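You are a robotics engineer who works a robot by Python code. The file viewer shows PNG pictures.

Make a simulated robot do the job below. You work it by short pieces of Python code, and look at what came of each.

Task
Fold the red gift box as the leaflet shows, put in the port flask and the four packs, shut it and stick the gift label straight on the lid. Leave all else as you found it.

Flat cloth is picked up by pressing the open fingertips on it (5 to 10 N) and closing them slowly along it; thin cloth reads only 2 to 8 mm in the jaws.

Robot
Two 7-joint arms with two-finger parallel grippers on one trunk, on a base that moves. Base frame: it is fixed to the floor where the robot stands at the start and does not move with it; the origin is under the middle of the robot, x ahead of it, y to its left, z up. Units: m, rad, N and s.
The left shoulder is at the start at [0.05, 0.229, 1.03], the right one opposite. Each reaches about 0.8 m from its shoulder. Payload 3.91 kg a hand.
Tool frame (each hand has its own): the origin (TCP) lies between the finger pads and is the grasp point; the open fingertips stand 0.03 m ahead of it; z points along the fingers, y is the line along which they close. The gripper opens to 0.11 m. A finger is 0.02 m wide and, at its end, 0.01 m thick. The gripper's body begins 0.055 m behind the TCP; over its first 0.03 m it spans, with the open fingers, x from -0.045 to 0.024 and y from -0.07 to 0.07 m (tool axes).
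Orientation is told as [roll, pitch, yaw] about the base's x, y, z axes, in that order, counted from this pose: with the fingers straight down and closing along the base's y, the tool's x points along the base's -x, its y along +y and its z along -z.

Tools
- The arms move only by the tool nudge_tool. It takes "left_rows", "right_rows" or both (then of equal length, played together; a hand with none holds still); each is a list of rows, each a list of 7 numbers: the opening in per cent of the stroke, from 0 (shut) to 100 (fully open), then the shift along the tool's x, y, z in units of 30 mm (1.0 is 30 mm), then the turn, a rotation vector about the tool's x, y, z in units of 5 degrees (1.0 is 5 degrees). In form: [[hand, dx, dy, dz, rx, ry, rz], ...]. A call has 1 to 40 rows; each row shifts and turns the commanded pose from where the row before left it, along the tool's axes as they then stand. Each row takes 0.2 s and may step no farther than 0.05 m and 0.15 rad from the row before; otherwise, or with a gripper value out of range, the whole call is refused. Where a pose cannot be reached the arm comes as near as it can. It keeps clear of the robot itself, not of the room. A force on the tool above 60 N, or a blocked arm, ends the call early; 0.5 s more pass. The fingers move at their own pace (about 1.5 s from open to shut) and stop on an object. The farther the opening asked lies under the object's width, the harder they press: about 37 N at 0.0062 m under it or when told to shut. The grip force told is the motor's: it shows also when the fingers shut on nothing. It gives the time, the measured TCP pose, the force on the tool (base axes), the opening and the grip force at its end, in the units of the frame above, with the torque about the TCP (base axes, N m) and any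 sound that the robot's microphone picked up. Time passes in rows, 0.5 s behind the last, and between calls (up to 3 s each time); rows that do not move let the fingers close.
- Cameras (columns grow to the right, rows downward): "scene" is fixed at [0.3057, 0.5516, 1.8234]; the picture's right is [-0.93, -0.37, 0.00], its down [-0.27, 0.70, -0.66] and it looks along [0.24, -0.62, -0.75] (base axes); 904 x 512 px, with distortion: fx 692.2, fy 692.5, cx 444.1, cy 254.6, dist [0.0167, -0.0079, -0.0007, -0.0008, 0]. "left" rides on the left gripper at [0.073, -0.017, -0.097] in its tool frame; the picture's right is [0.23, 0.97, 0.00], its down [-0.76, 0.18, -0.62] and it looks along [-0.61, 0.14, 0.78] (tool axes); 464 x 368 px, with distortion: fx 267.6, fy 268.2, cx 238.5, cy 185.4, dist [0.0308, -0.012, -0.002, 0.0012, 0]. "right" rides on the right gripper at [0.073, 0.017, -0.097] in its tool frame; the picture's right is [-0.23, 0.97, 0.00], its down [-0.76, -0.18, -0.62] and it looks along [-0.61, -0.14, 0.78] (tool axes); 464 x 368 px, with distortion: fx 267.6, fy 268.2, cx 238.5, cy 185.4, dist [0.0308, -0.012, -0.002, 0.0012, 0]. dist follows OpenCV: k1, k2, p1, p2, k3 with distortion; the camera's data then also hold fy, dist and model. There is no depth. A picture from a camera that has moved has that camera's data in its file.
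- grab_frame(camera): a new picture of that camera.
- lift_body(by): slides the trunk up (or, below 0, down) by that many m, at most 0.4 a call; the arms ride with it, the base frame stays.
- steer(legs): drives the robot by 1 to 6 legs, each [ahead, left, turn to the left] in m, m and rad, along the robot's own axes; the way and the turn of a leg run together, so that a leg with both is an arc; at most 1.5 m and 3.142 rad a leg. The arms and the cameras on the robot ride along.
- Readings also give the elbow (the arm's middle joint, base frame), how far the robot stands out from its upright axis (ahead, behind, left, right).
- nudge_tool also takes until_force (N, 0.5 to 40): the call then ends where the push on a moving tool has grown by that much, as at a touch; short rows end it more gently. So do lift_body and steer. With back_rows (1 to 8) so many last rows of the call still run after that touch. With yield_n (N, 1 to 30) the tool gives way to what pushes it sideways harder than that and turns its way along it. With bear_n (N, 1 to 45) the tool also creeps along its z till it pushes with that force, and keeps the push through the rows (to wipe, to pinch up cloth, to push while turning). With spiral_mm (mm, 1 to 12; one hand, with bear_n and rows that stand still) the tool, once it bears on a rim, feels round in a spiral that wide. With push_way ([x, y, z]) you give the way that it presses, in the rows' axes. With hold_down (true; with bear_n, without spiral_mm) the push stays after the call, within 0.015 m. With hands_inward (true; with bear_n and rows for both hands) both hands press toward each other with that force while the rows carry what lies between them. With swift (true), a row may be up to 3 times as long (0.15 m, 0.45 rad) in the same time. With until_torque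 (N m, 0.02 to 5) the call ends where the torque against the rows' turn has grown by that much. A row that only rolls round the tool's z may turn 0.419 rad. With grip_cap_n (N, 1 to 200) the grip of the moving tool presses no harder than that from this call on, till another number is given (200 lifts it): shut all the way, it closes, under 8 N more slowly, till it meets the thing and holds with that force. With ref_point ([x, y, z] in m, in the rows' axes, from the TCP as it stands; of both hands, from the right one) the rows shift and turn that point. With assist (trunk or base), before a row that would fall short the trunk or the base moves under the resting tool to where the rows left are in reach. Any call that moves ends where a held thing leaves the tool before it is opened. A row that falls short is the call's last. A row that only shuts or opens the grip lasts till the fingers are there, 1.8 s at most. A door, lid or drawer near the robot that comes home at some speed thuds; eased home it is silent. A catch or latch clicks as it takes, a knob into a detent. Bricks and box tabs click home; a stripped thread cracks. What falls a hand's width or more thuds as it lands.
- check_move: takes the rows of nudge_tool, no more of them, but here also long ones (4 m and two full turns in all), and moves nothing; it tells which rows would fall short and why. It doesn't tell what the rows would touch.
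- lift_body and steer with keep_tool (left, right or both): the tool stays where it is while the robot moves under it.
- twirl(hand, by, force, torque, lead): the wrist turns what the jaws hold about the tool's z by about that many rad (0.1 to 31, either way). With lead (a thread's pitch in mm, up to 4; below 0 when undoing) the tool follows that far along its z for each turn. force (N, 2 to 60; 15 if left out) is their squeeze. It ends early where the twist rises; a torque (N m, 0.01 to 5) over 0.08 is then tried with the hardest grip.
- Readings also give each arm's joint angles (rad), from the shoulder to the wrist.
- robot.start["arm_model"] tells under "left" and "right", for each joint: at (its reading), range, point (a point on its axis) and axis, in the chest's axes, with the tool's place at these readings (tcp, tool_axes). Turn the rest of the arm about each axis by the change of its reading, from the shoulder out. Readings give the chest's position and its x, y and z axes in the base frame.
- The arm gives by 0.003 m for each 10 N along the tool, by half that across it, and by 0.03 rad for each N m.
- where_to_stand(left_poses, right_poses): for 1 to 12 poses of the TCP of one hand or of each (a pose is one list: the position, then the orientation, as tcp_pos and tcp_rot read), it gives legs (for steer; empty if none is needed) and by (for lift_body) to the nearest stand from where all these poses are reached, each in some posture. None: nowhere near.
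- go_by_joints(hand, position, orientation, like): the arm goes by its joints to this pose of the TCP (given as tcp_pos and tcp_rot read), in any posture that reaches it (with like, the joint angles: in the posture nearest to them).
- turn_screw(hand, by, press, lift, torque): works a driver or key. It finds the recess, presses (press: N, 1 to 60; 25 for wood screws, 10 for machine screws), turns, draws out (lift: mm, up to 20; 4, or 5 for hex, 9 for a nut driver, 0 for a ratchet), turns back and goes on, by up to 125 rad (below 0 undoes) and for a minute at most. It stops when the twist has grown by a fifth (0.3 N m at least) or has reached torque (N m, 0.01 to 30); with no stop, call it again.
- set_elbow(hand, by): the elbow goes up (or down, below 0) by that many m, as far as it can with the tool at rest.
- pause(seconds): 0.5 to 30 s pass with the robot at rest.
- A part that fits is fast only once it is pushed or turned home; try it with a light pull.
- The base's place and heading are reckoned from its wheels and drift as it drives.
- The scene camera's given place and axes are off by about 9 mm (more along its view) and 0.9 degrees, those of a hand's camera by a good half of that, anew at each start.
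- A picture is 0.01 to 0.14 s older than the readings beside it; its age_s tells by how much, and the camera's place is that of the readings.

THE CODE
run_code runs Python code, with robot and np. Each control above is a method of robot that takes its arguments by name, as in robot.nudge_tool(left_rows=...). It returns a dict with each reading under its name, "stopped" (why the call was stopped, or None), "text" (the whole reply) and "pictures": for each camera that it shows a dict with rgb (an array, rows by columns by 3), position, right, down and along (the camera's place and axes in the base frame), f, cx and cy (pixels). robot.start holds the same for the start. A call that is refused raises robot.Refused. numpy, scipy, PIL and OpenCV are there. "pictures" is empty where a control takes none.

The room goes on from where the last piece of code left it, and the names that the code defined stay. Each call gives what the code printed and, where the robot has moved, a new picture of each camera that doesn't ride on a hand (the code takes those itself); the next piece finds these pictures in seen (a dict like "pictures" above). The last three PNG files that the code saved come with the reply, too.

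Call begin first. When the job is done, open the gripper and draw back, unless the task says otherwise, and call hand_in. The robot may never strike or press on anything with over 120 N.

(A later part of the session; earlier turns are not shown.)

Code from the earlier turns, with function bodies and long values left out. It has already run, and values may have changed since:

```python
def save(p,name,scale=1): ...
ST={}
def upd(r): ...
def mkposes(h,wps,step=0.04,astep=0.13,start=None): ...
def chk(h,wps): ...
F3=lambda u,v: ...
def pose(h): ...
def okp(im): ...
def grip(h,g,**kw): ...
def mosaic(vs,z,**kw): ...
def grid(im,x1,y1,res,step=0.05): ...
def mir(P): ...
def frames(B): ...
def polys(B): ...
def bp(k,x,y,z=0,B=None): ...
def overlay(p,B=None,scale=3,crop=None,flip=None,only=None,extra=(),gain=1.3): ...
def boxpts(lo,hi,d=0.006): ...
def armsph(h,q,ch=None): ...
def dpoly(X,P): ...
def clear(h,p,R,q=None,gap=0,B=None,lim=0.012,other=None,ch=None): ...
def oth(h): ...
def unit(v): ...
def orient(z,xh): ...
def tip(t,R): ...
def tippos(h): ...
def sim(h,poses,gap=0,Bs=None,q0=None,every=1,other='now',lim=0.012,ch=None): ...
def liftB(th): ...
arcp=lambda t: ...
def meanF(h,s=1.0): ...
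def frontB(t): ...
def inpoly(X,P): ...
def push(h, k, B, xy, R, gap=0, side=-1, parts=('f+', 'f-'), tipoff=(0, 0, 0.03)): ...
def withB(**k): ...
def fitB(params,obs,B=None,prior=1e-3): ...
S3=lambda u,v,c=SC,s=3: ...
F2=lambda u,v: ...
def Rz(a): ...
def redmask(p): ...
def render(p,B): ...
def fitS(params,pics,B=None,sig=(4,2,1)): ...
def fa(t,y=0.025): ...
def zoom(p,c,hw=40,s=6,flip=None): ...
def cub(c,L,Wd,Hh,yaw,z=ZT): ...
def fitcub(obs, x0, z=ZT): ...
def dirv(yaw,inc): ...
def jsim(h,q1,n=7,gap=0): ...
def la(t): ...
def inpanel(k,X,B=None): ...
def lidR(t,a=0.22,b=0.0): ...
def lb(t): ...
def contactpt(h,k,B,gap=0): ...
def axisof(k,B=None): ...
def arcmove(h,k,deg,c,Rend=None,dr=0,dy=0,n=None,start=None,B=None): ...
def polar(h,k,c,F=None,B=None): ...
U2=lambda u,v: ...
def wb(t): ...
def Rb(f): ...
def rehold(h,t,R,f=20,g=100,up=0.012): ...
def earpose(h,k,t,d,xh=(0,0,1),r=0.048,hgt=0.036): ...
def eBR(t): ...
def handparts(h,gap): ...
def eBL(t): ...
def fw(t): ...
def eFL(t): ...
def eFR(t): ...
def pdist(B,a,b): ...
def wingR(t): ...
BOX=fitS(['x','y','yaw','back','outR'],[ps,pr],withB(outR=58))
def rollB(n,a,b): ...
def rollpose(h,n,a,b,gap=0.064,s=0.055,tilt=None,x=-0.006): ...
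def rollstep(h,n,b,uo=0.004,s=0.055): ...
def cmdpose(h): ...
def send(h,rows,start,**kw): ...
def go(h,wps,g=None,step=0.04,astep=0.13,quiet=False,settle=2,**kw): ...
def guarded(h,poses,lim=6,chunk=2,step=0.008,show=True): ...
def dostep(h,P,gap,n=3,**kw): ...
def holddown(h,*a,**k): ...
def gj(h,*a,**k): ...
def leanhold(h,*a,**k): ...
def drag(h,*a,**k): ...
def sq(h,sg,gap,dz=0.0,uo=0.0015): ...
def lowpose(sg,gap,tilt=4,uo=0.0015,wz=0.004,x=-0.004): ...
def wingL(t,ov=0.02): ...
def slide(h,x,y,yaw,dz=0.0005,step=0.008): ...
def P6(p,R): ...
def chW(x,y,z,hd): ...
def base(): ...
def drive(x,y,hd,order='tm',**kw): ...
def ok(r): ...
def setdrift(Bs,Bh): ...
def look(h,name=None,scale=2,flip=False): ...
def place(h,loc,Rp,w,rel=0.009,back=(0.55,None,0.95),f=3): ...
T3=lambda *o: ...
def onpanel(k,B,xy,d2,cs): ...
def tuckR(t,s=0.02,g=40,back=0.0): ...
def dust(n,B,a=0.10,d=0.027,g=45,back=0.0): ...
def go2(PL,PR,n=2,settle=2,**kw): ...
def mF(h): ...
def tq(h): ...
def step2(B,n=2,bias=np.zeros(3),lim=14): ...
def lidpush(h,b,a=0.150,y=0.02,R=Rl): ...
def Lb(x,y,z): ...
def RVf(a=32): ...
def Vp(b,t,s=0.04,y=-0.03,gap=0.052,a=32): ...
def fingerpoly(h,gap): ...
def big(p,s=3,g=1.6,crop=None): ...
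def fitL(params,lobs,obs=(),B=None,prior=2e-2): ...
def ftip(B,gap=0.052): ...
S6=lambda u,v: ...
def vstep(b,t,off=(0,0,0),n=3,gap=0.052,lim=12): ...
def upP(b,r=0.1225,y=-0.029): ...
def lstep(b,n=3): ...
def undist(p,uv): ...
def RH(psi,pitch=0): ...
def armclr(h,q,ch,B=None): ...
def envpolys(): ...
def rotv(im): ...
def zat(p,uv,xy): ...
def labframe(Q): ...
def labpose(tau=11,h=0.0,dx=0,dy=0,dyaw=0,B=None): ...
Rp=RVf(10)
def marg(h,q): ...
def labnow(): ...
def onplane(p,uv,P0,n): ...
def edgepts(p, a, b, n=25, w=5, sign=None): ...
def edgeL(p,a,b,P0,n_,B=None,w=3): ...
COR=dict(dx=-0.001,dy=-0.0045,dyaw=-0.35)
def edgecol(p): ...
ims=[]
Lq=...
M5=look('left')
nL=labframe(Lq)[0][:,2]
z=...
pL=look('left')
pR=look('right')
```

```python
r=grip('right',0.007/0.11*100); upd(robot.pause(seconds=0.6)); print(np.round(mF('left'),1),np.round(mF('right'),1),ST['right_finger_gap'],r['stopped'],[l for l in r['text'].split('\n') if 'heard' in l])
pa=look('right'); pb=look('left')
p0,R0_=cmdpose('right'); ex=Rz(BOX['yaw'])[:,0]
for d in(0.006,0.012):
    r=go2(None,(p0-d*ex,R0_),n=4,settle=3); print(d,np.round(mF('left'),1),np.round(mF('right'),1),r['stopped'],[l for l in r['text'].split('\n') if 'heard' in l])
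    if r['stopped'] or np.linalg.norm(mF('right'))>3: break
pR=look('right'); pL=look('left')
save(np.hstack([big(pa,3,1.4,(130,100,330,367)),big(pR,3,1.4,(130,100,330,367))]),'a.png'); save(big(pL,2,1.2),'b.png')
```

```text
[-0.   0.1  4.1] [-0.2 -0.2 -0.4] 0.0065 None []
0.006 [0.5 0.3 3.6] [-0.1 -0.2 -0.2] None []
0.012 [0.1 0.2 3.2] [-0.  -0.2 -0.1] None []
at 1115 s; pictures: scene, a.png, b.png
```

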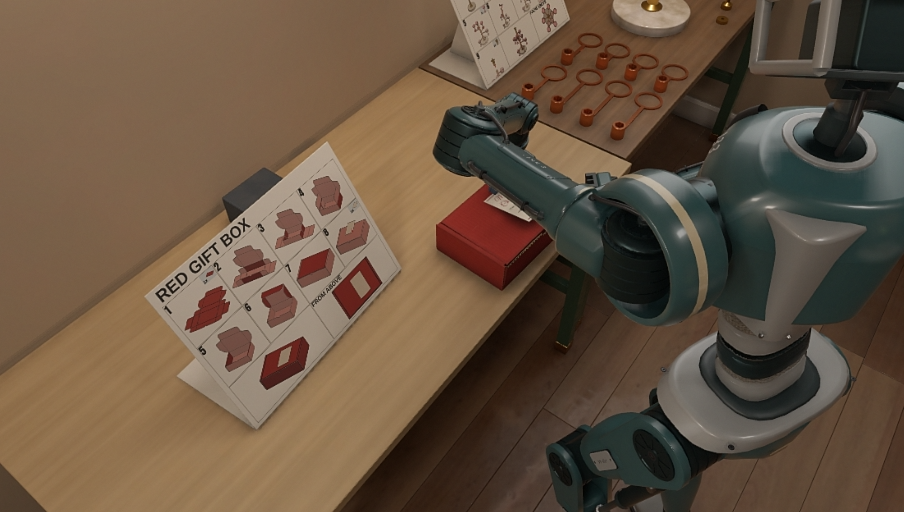

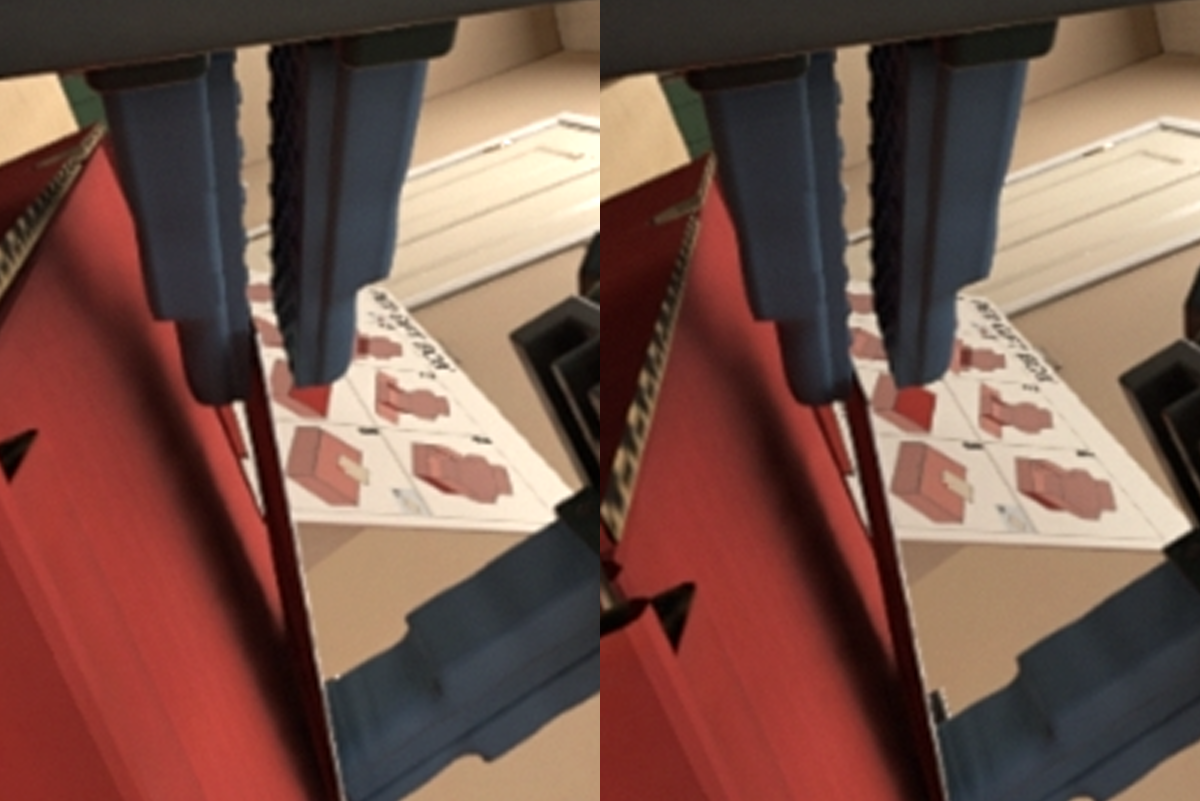

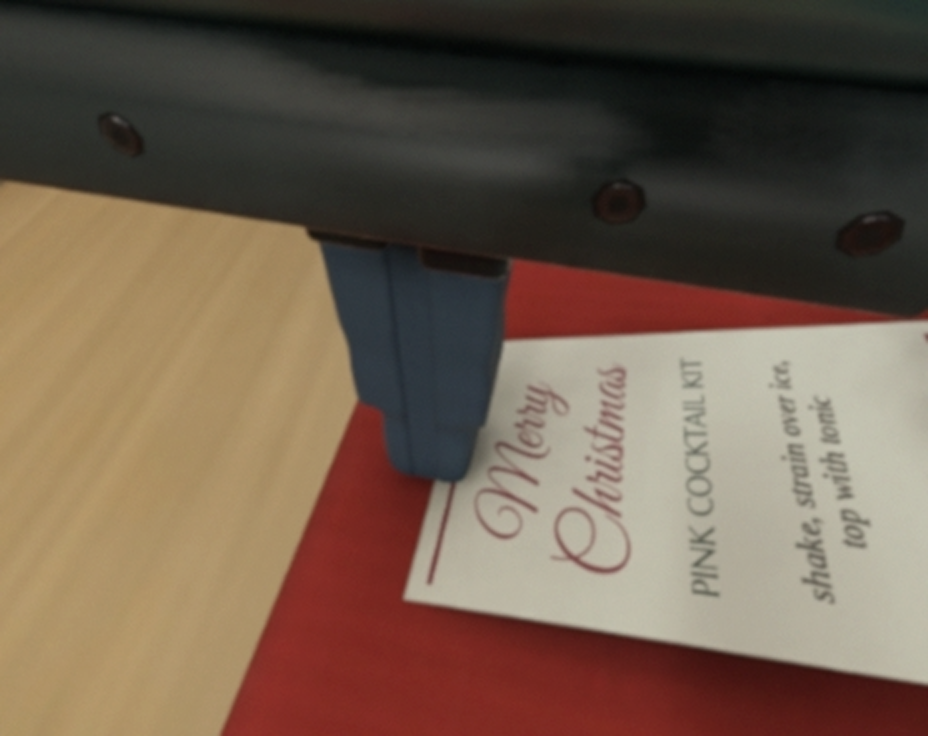

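```python
for d in(0.018,0.024,0.030,0.045):
    r=go2(None,(p0-d*ex,R0_),n=4,settle=3); print(d,np.round(mF('left'),1),np.round(mF('right'),1),r['stopped'],[l for l in r['text'].split('\n') if 'heard' in l])
    if r['stopped'] or np.linalg.norm(mF('right'))>3: break
pR=look('right'); pL=look('left')
save(big(pR,2,1.4),'a.png'); save(big(pL,2,1.2),'b.png')
```

```text
0.018 [0.4 0.2 3.6] [-0.2  0.  -0.2] None []
0.024 [ 0.6 -0.1  0.8] [-0.   0.   0.2] None []
0.03 [0.1 0.1 0.4] [-0.3 -0.2 -0.2] None []
0.045 [-0.1 -0.3  0.5] [-0.2  0.   0.1] None []
at 1121 s; pictures: scene, a.png, b.png
```

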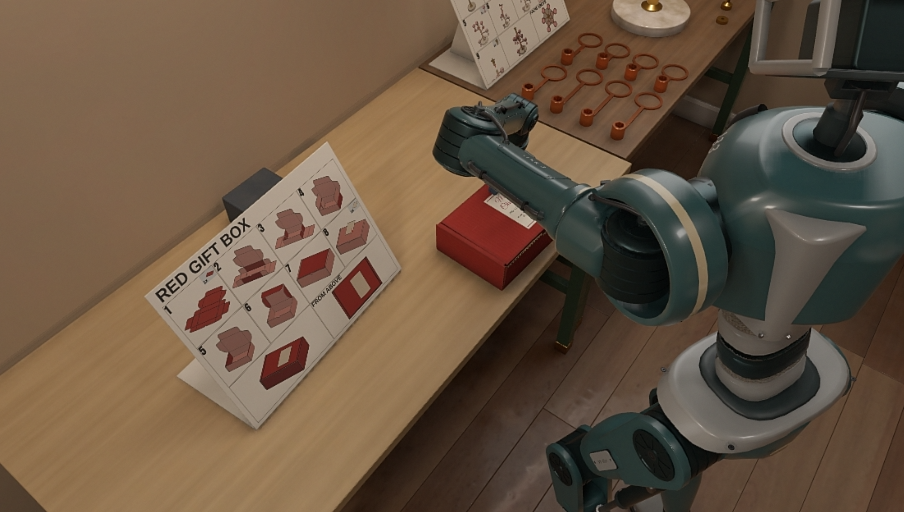

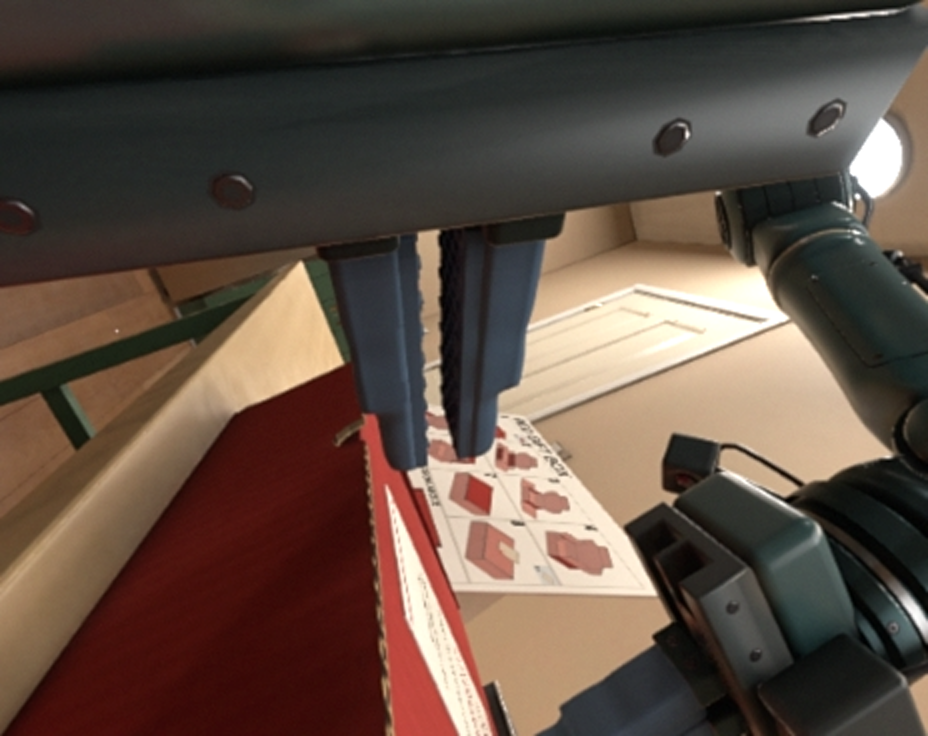

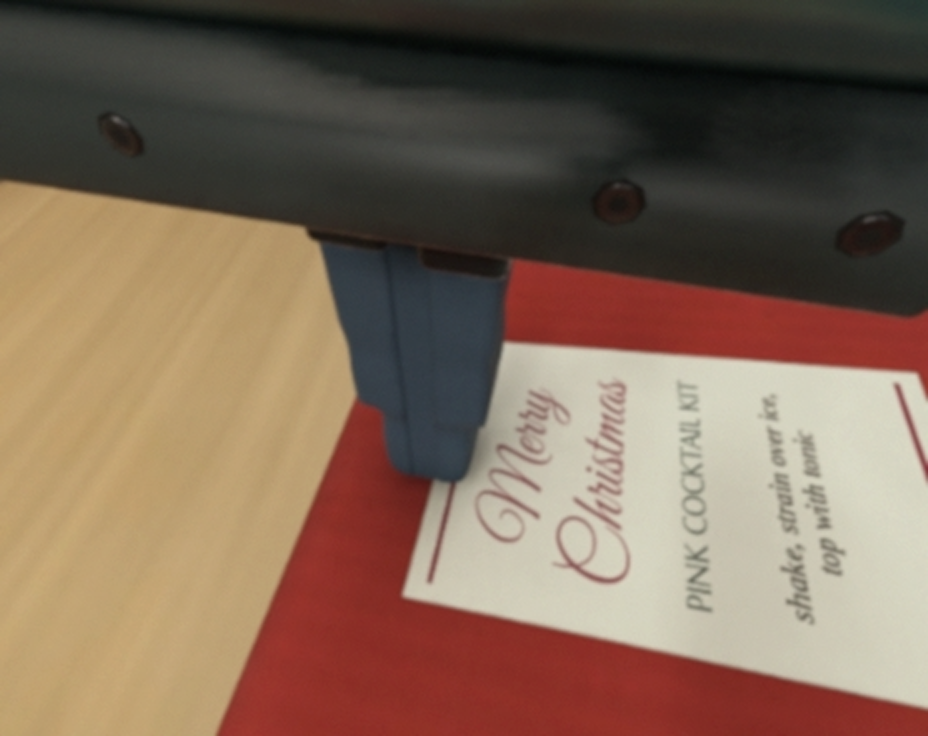

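```python
ok(go('right',[(p0-0.06*ex+[0,-0.02,0.02],R0_),(p0-0.08*ex+[0,-0.08,0.05],R0_)],quiet=True,step=0.02))
ok(go('left',[tip(Lb(0.056,-0.02,0.095),Rp)],quiet=True,step=0.006))
ok(go('left',[tip(Lb(-0.01,0.055,0.19),Rp)],g=100,quiet=True,step=0.02,settle=5)); M6=look('left'); save(big(M6,3,1.2),'a.png')
```

```text
at 1127 s; pictures: scene, a.png
```

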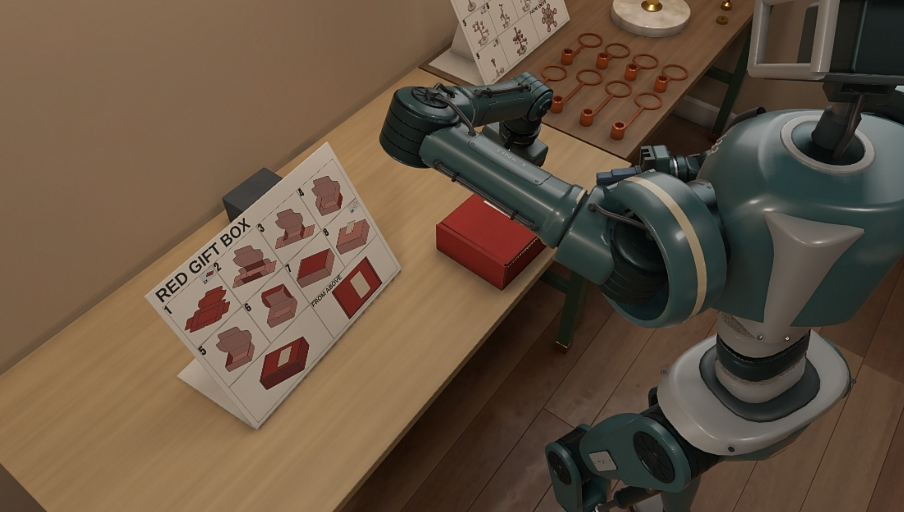

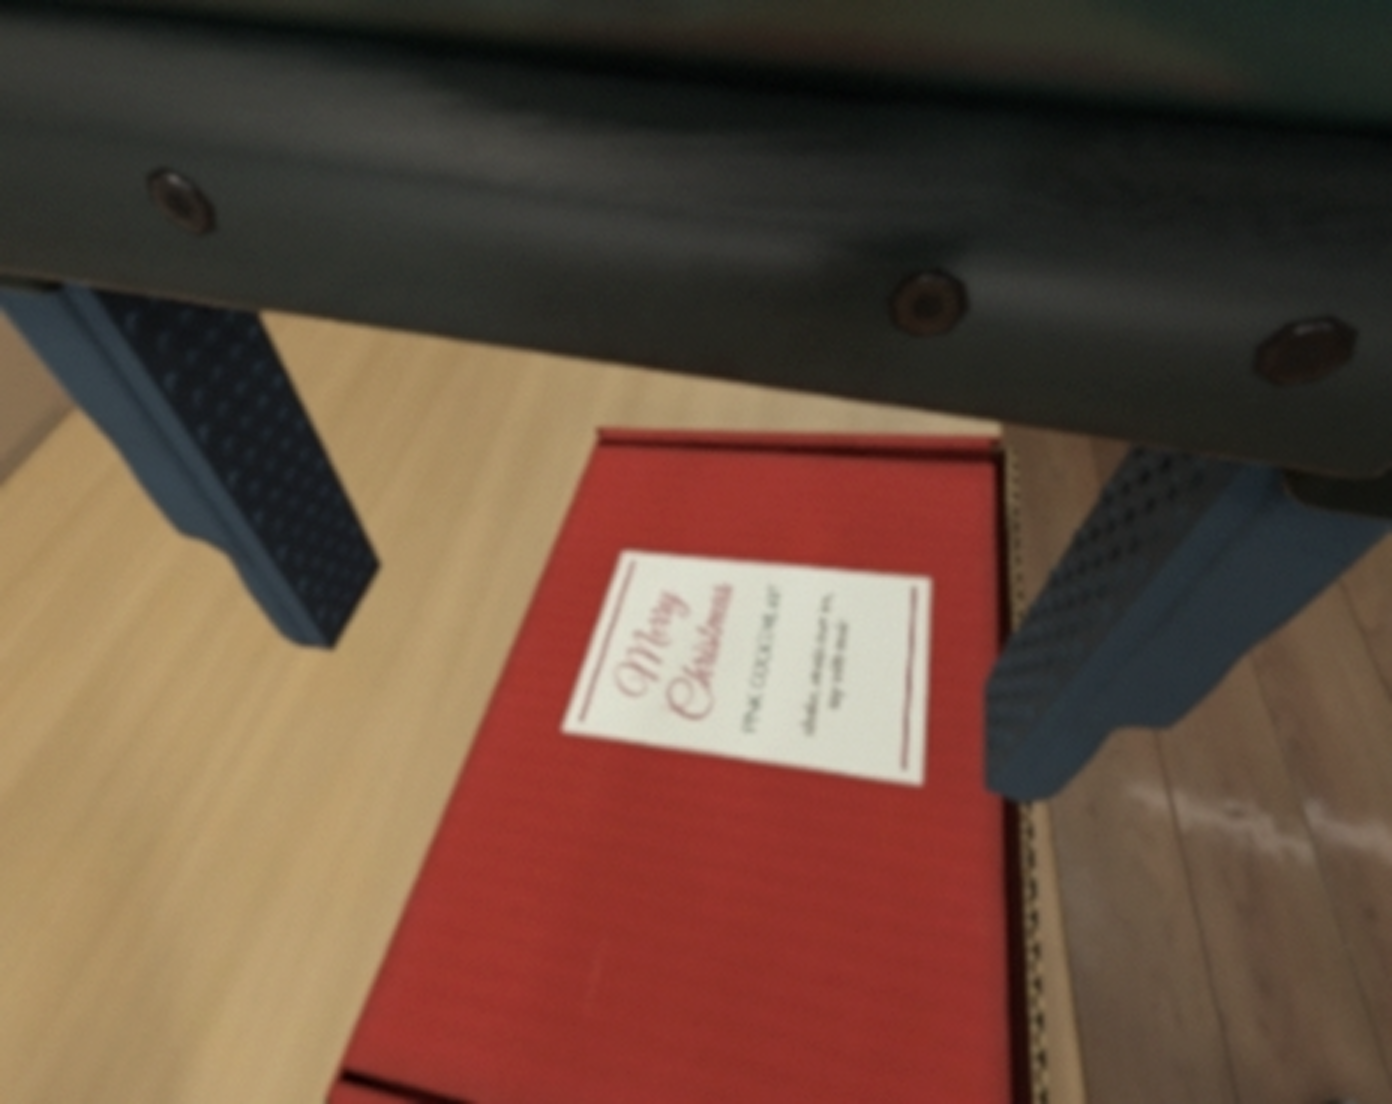

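```python
nLid=Rz(BOX['yaw'])@unit(np.array([-0.024,0,1.])); PLid=Lb(0.0845,0,0.0752)
def labmeas(M):
    for nm,a,b in(('far',(618,562),(567,722)),('near',(931,590),(923,772)),('left',(578,734),(910,784)),('right',(634,551),(920,576)),('hinge',(590,462),(347,1060)),('crease',(998,480),(1000,650)),('crease2',(1004,830),(1012,1090)),('lidR',(610,447),(985,463))): print(nm,edgeL(M,a,b,PLid,nLid))
labmeas(M6)
grip('left',0)
Rq=RVf(2)
def press(x,y,F=8,hold=1.5):
    z0=0.0752-0.024*(0.0845-x)
    ok(go('left',[tip(Lb(x,y,z0+0.014),Rq)],quiet=True,step=0.025)); ok(go('left',[tip(Lb(x,y,z0+0.004),Rq)],quiet=True,step=0.004))
    z=z0+0.004; f=0
    for i in range(14):
        z-=0.0012 if f<1 else min(0.0015,max(0.0004,(F-f)/3500))
        r=go2(tip(Lb(x,y,z),Rq),None,n=1,settle=3); f=mF('left')[2]
        s=[l for l in r['text'].split('\n') if 'heard' in l]
        if s: print(s)
        if f>F-1 or r['stopped']: break
    r=upd(robot.pause(seconds=hold)); p,R=pose('left')
    print((x,y),'F',np.round(mF('left'),1),'tip',np.round(inpanel('base',p+0.03*R[:,2]),4),'n',i,[l for l in r['text'].split('\n') if 'heard' in l])
    ok(go('left',[tip(Lb(x,y,z0+0.014),Rq)],quiet=True,step=0.005))
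sim('left',[tip(Lb(x,y,0.078),Rq) for x,y in((0,-0.02),(-0.042,-0.044),(-0.042,0.004),(0.043,-0.044),(0.043,0.004))],0,lim=0.002)
press(0.0,-0.02)
```

```text
far (array([ 0.0589, -0.0201,  0.0746]), np.float64(-0.12), np.float64(0.05))
near (array([-0.0568, -0.02  ,  0.0718]), np.float64(-0.31), np.float64(0.06))
left (array([-0.0021,  0.0164,  0.0731]), np.float64(-0.18), np.float64(0.05))
right (array([-0.0014, -0.0615,  0.0731]), np.float64(-0.35), np.float64(0.11))
hinge (array([0.088 , 0.0208, 0.0753]), np.float64(-0.09), np.float64(0.05))
crease (array([-0.0816, -0.0706,  0.0712]), np.float64(-2.6), np.float64(1.05))
crease2 (array([-0.0781,  0.0583,  0.0713]), np.float64(-0.18), np.float64(0.06))
lidR (array([-0.0006, -0.1206,  0.0732]), np.float64(-1.23), np.float64(1.19))
0 [ 0.617 -0.278  0.869]  j3 0.57 {}
1 [ 0.573 -0.299  0.869]  j3 0.62 {'other': 41}
2 [ 0.577 -0.251  0.869]  j3 0.63 {}
3 [ 0.658 -0.305  0.869]  j2 0.60 {}
4 [ 0.662 -0.257  0.869]  j3 0.75 {}
(0.0, -0.02) F [-1.   2.5  8.1] tip [ 0.0005 -0.0197  0.0734] n 5 []
at 1140 s; pictures: scene
```

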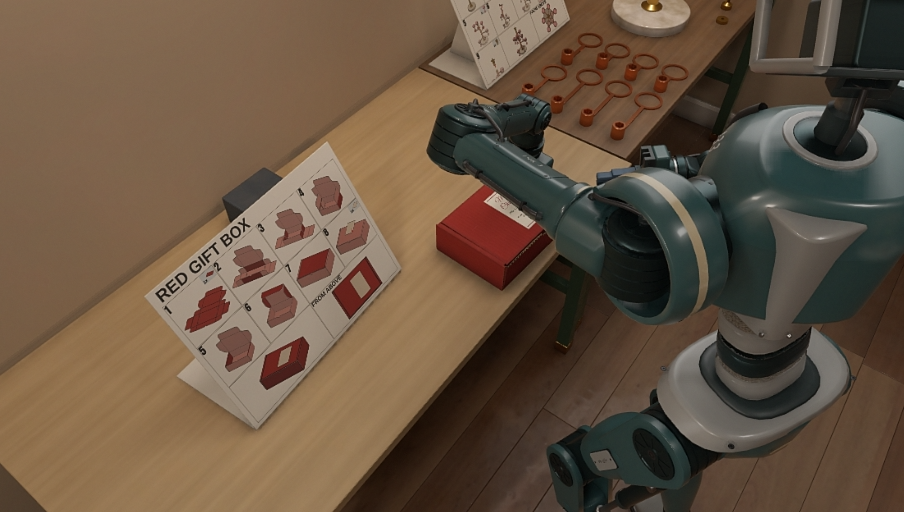

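```python
p,R=cmdpose('right'); wr=[(p+[-0.02,-0.10,0.03],R)]; chk('right',wr); ok(go('right',wr,quiet=True,step=0.03))
for x,y in((0.043,-0.044),(0.043,0.004),(0.0,0.004),(-0.042,0.004),(-0.042,-0.044),(0.0,-0.044)):
    press(x,y,F=8,hold=1.2)
pL=look('left'); save(big(pL,2,1.2),'a.png')
```

```text
3 every row is in reach
(0.043, -0.044) F [-0.1  2.1  7.6] tip [ 0.0452 -0.0451  0.0747] n 6 []
(0.043, 0.004) F [-3.8  1.5  8.6] tip [0.0433 0.0042 0.0755] n 6 []
(0.0, 0.004) F [0.1 1.8 8.9] tip [0.0012 0.0039 0.0721] n 8 []
(-0.042, 0.004) F [0.1 0.6 7. ] tip [-0.0404  0.0037  0.0727] n 5 []
(-0.042, -0.044) F [0.7 0.1 8. ] tip [-0.0415 -0.0452  0.0728] n 6 []
(0.0, -0.044) F [-1.2  0.8  8.4] tip [ 0.0005 -0.0446  0.0729] n 6 []
at 1208 s; pictures: scene, a.png
```

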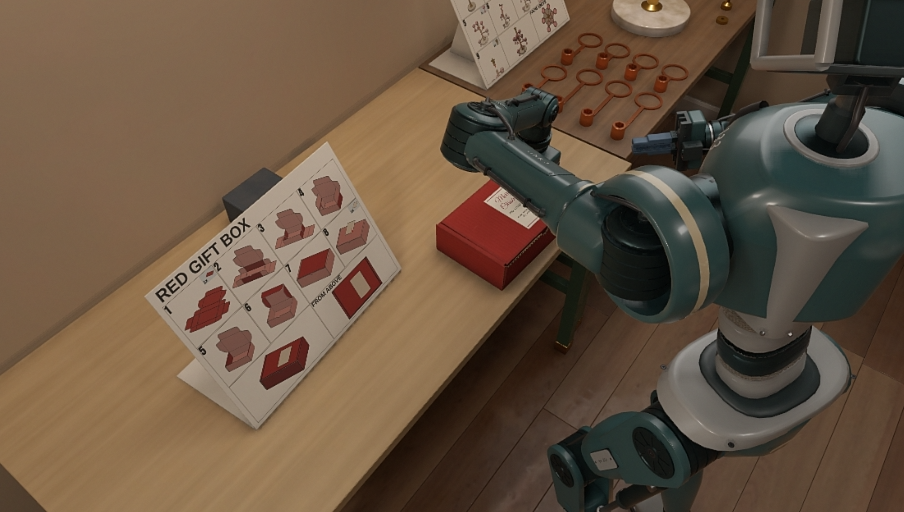

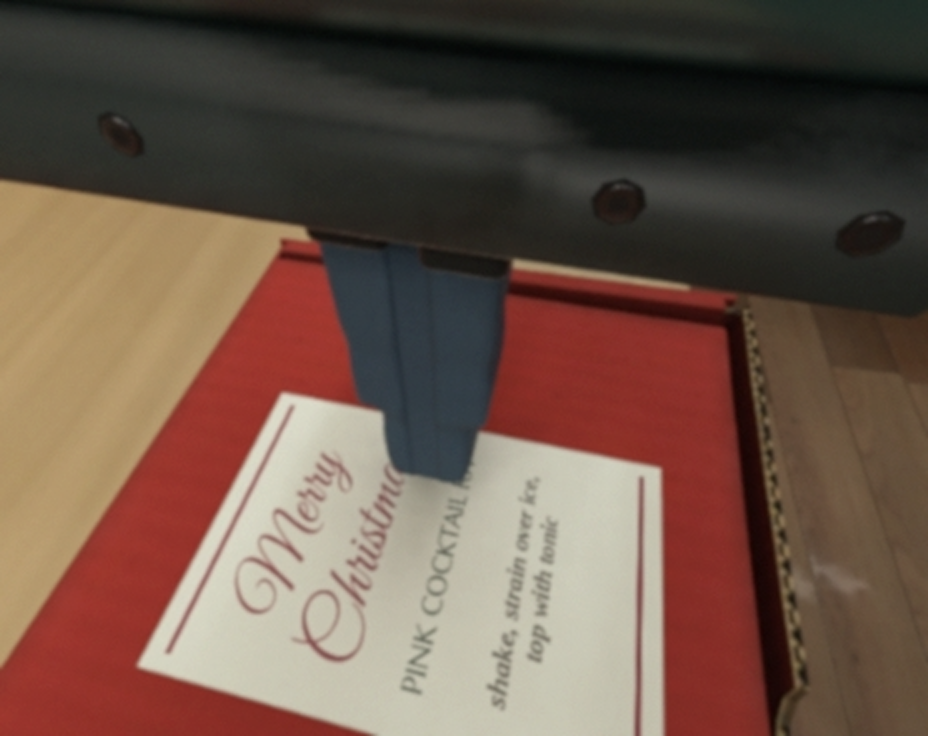

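```python
Pv_=tip(Lb(0.0,-0.02,0.088),Rq)
ok(go('left',[Pv_],quiet=True,step=0.01,settle=5)); T0=look('left')
ok(go('left',[tip(Lb(0.0,-0.02,0.0755),Rq)],quiet=True,step=0.004,settle=3)); print(mF('left'))
p,R=cmdpose('left'); z=0
for i in range(8):
    if mF('left')[2]>1.0: break
    z-=0.0004; go2((p+[0,0,z],R),None,n=1,settle=4); print(round(z,4),np.round(mF('left'),1))
for d in(0.0015,0.003,0.0045,0.006):
    go2((p+[0,0,z]+d*ex,R),None,n=2,settle=4); pp,RR=pose('left'); print(d,np.round(mF('left'),1),np.round(inpanel('base',pp+0.03*RR[:,2]),4))
    if np.linalg.norm(mF('left'))>6: break
T1=look('left')
ok(go('left',[(p+[0,0,0.012]+d*ex,R),Pv_],quiet=True,step=0.004,settle=5)); T2=look('left')
save(np.vstack([big(T,3,1.2,(0,100,464,367)) for T in(T0,T2)]),'a.png')
```

```text
[-0.4419  0.0265  0.38  ]
-0.0004 [ 0.2  0.  -0.2]
-0.0008 [-0.2  0.3  0.7]
-0.0012 [-0.2  0.1  0.2]
-0.0016 [0.5 0.4 0.1]
-0.002 [-0.3  0.3  0.3]
-0.0024 [0.2 0.  2.2]
0.0015 [-1.   1.4  3.7] [ 0.0016 -0.0199  0.073 ]
0.003 [-0.9  0.4  0.8] [ 0.0035 -0.0213  0.0734]
0.0045 [ 0.2 -0.   0.3] [ 0.0063 -0.0209  0.0735]
0.006 [-1.5  1.5  2.5] [ 0.0071 -0.0206  0.0735]
at 1226 s; pictures: scene, a.png
```

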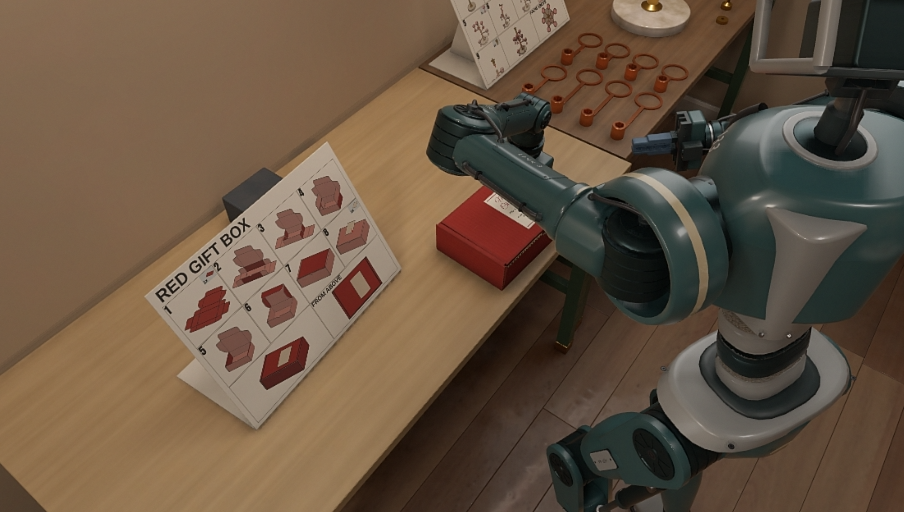

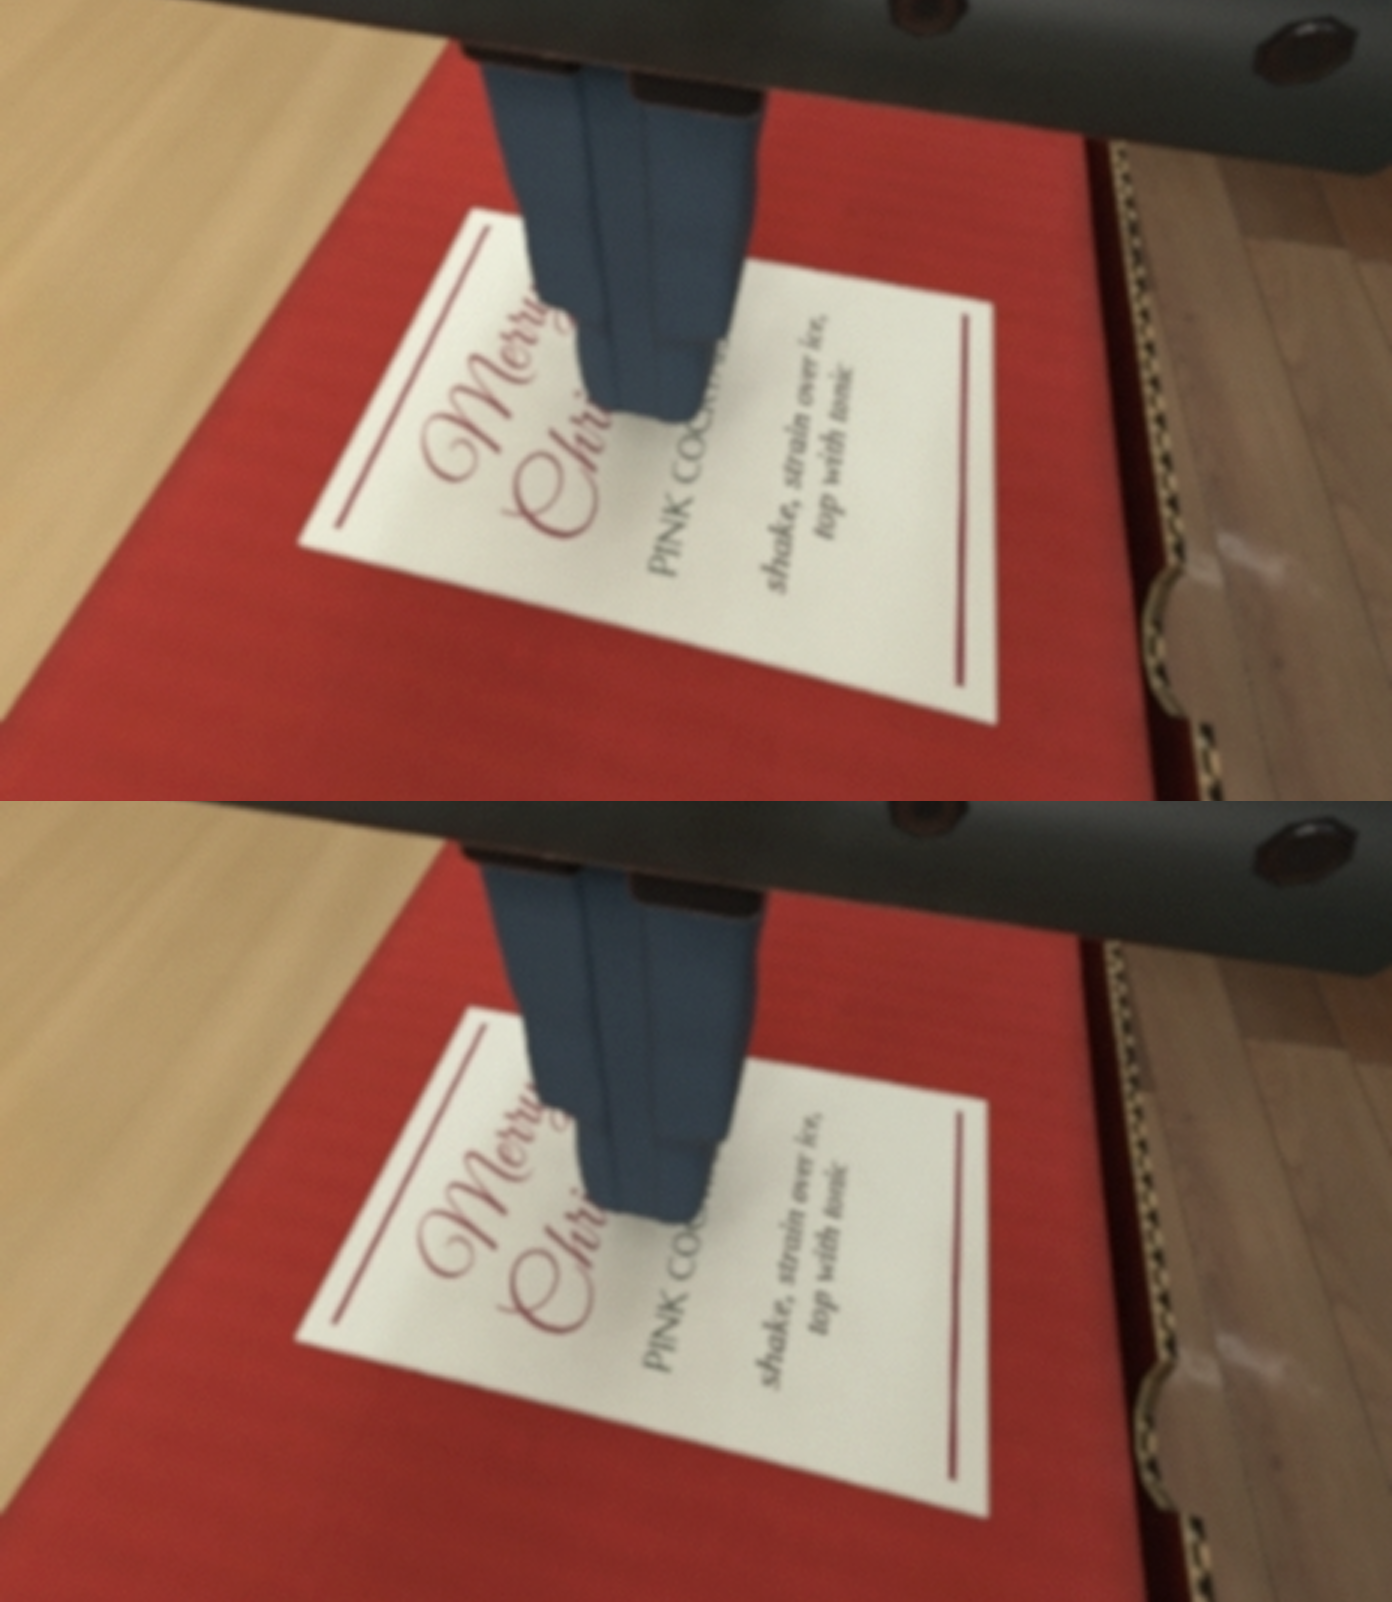

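```python
Rf=RVf(28)
wl=[tip(Lb(-0.02,-0.025,0.13),Rq),tip(Lb(-0.115,-0.025,0.11),Rf),tip(Lb(-0.108,-0.025,0.03),Rf)]
q=sim('left',mkposes('left',wl),0,every=2,lim=0.015); chk('left',wl)
```

```text
0 [ 0.607 -0.28   0.9  ]  j3 0.61 {}
2 [ 0.57  -0.28   0.915]  j3 0.64 {}
4 [ 0.516 -0.276  0.903]  j3 0.59 {}
6 [ 0.491 -0.274  0.871]  j3 0.54 {}
8 [ 0.496 -0.275  0.817]  j3 0.54 {'f+:front': 14}
9 every row is in reach
at 1226 s; pictures: scene
```

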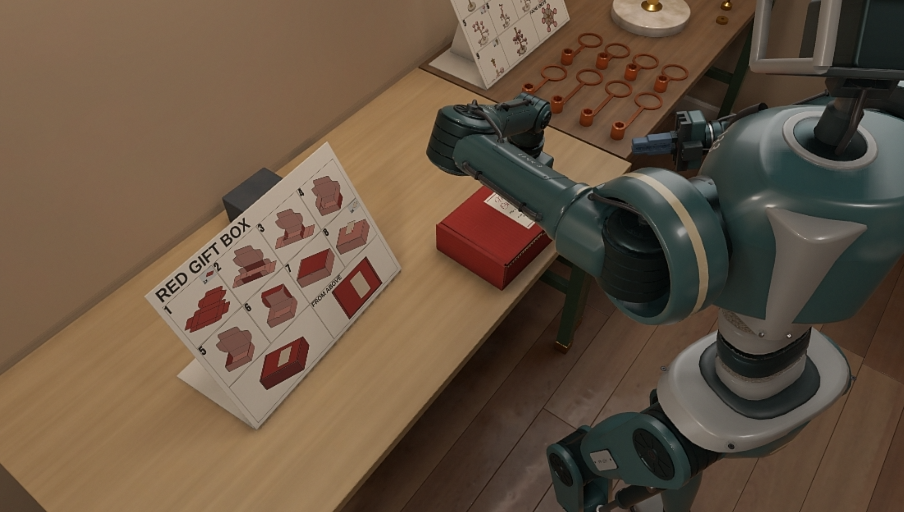

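```python
wl=[tip(Lb(-0.02,-0.02,0.13),Rq),tip(Lb(-0.115,-0.02,0.11),Rf),tip(Lb(-0.108,-0.02,0.03),Rf)]
ok(go('left',wl,quiet=True,step=0.02))
p,R=cmdpose('left'); g=guarded('left',[(p+[0.046,0,0],R)],lim=6,chunk=4,step=0.004)
p,R=cmdpose('left'); ok(go('left',[(p+[-0.015,0,0.005],R),(p+[-0.025,0,0.10],R)],quiet=True,step=0.015))
BOX.update(x=BOX['x']+0.034,yaw=-1)
ok(go('left',[tip(Lb(-0.01,0.075,0.22),RVf(10))],g=100,quiet=True,step=0.025,settle=5)); M7=look('left'); save(big(M7,3,1.2),'a.png')
ok(go('right',[(pose('right')[0]+[0,-0.01,0.01],None)],g=100,quiet=True)); pR=look('right'); save(big(pR,2,1.4),'b.png')
```

```text
[[-0.9, -0.2, -0.9], [-2.5, -0.0, 0.5], [-2.0, -0.0, 0.6]]
at 1238 s; pictures: scene, a.png, b.png
```

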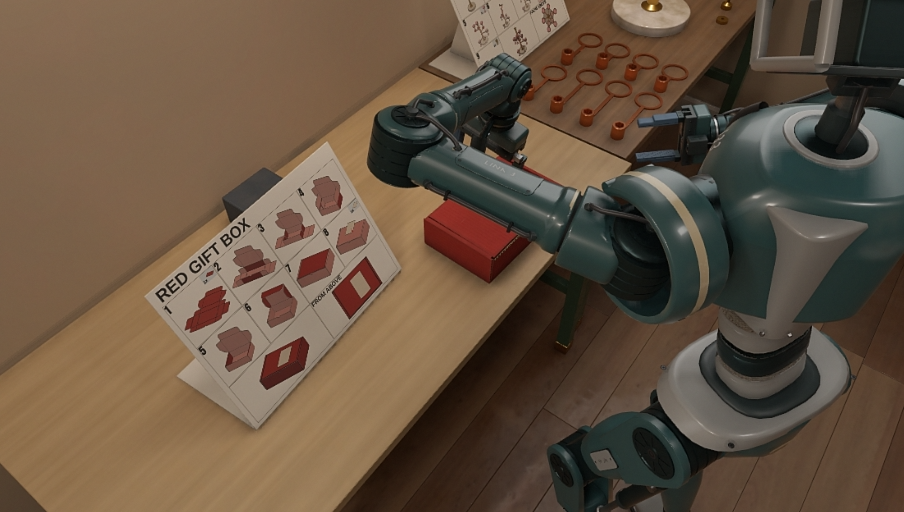

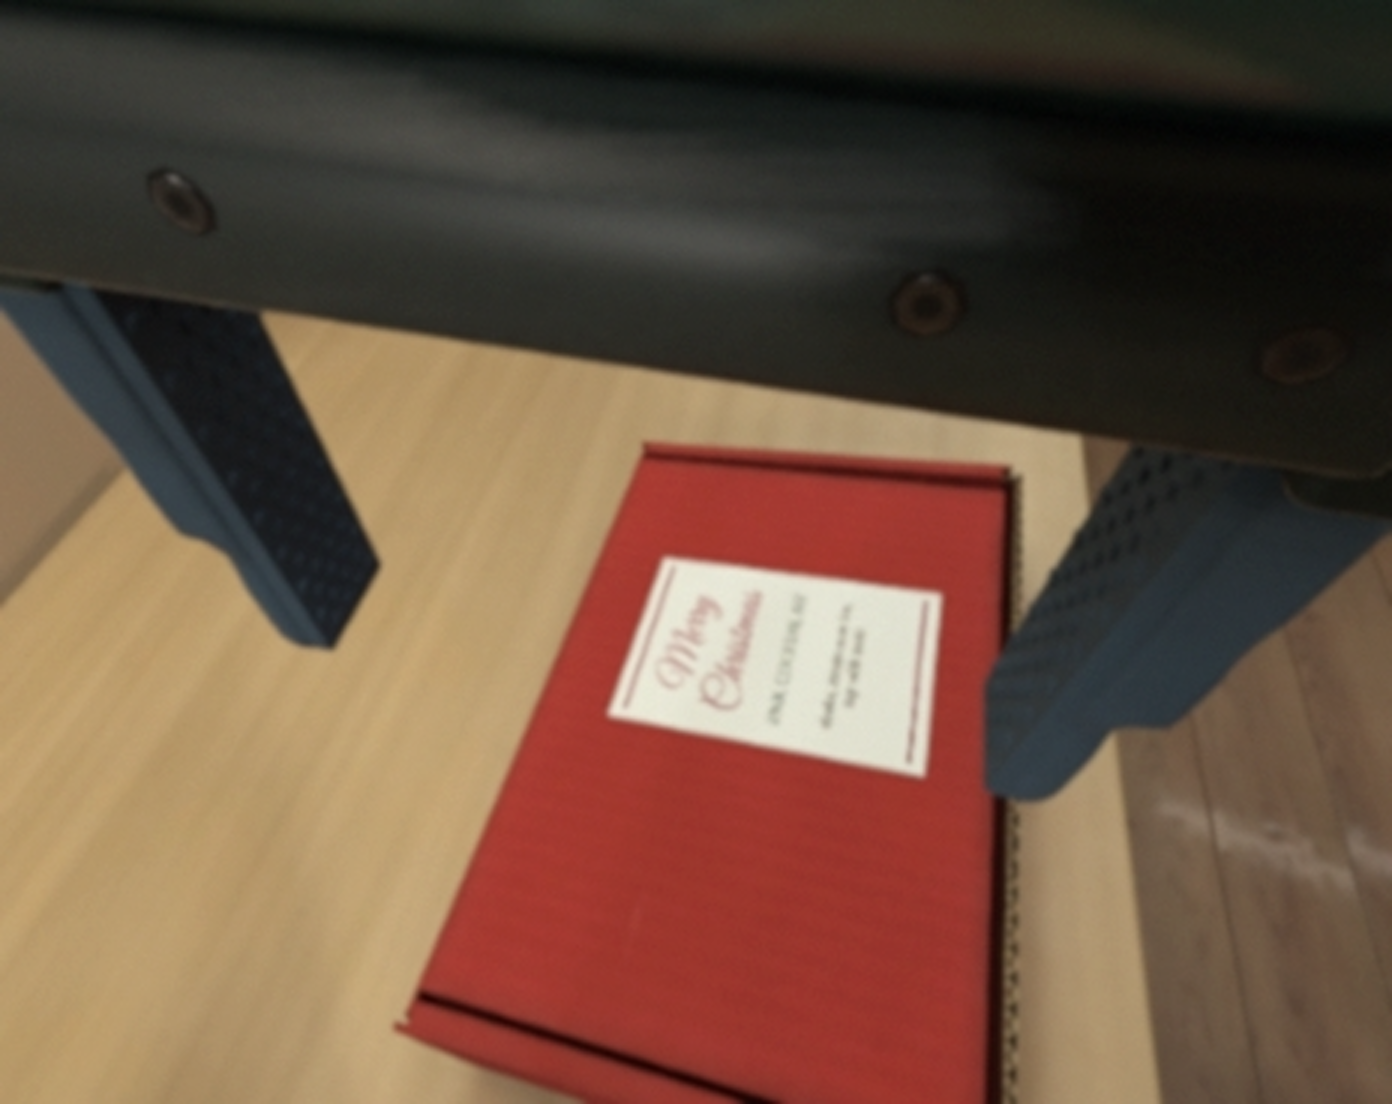

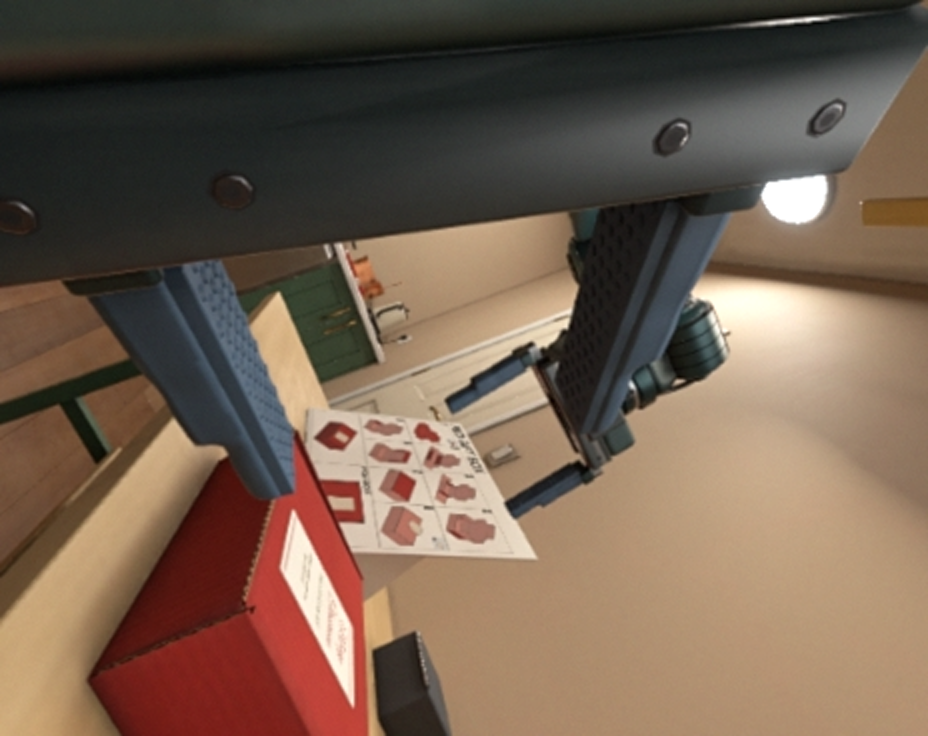

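```python
ok(drive(-0.12,-0.12,base()[2],order='m'))
upd(robot.pause(seconds=5))
pS=look('scene'); s0=robot.start['pictures']['scene']['rgb']
save(np.vstack([big(dict(rgb=s0,cam='scene'),2,1.2,(60,0,760,450))[:,:],]),'a.png'); save(big(pS,2,1.2,(60,0,760,450)),'b.png'); save(big(pS,6,1.3,(400,140,600,290)),'c.png')
print(pose('left')[0],pose('right')[0],ST['left_finger_gap'],ST['right_finger_gap'])
```

```text
[ -0.124  -0.126 -26.31 ] None []
[ 0.3897 -0.1868  1.0105] [ 0.1934 -0.4956  0.9472] 0.11 0.1098
at 1246 s; pictures: scene, a.png, b.png, c.png
```

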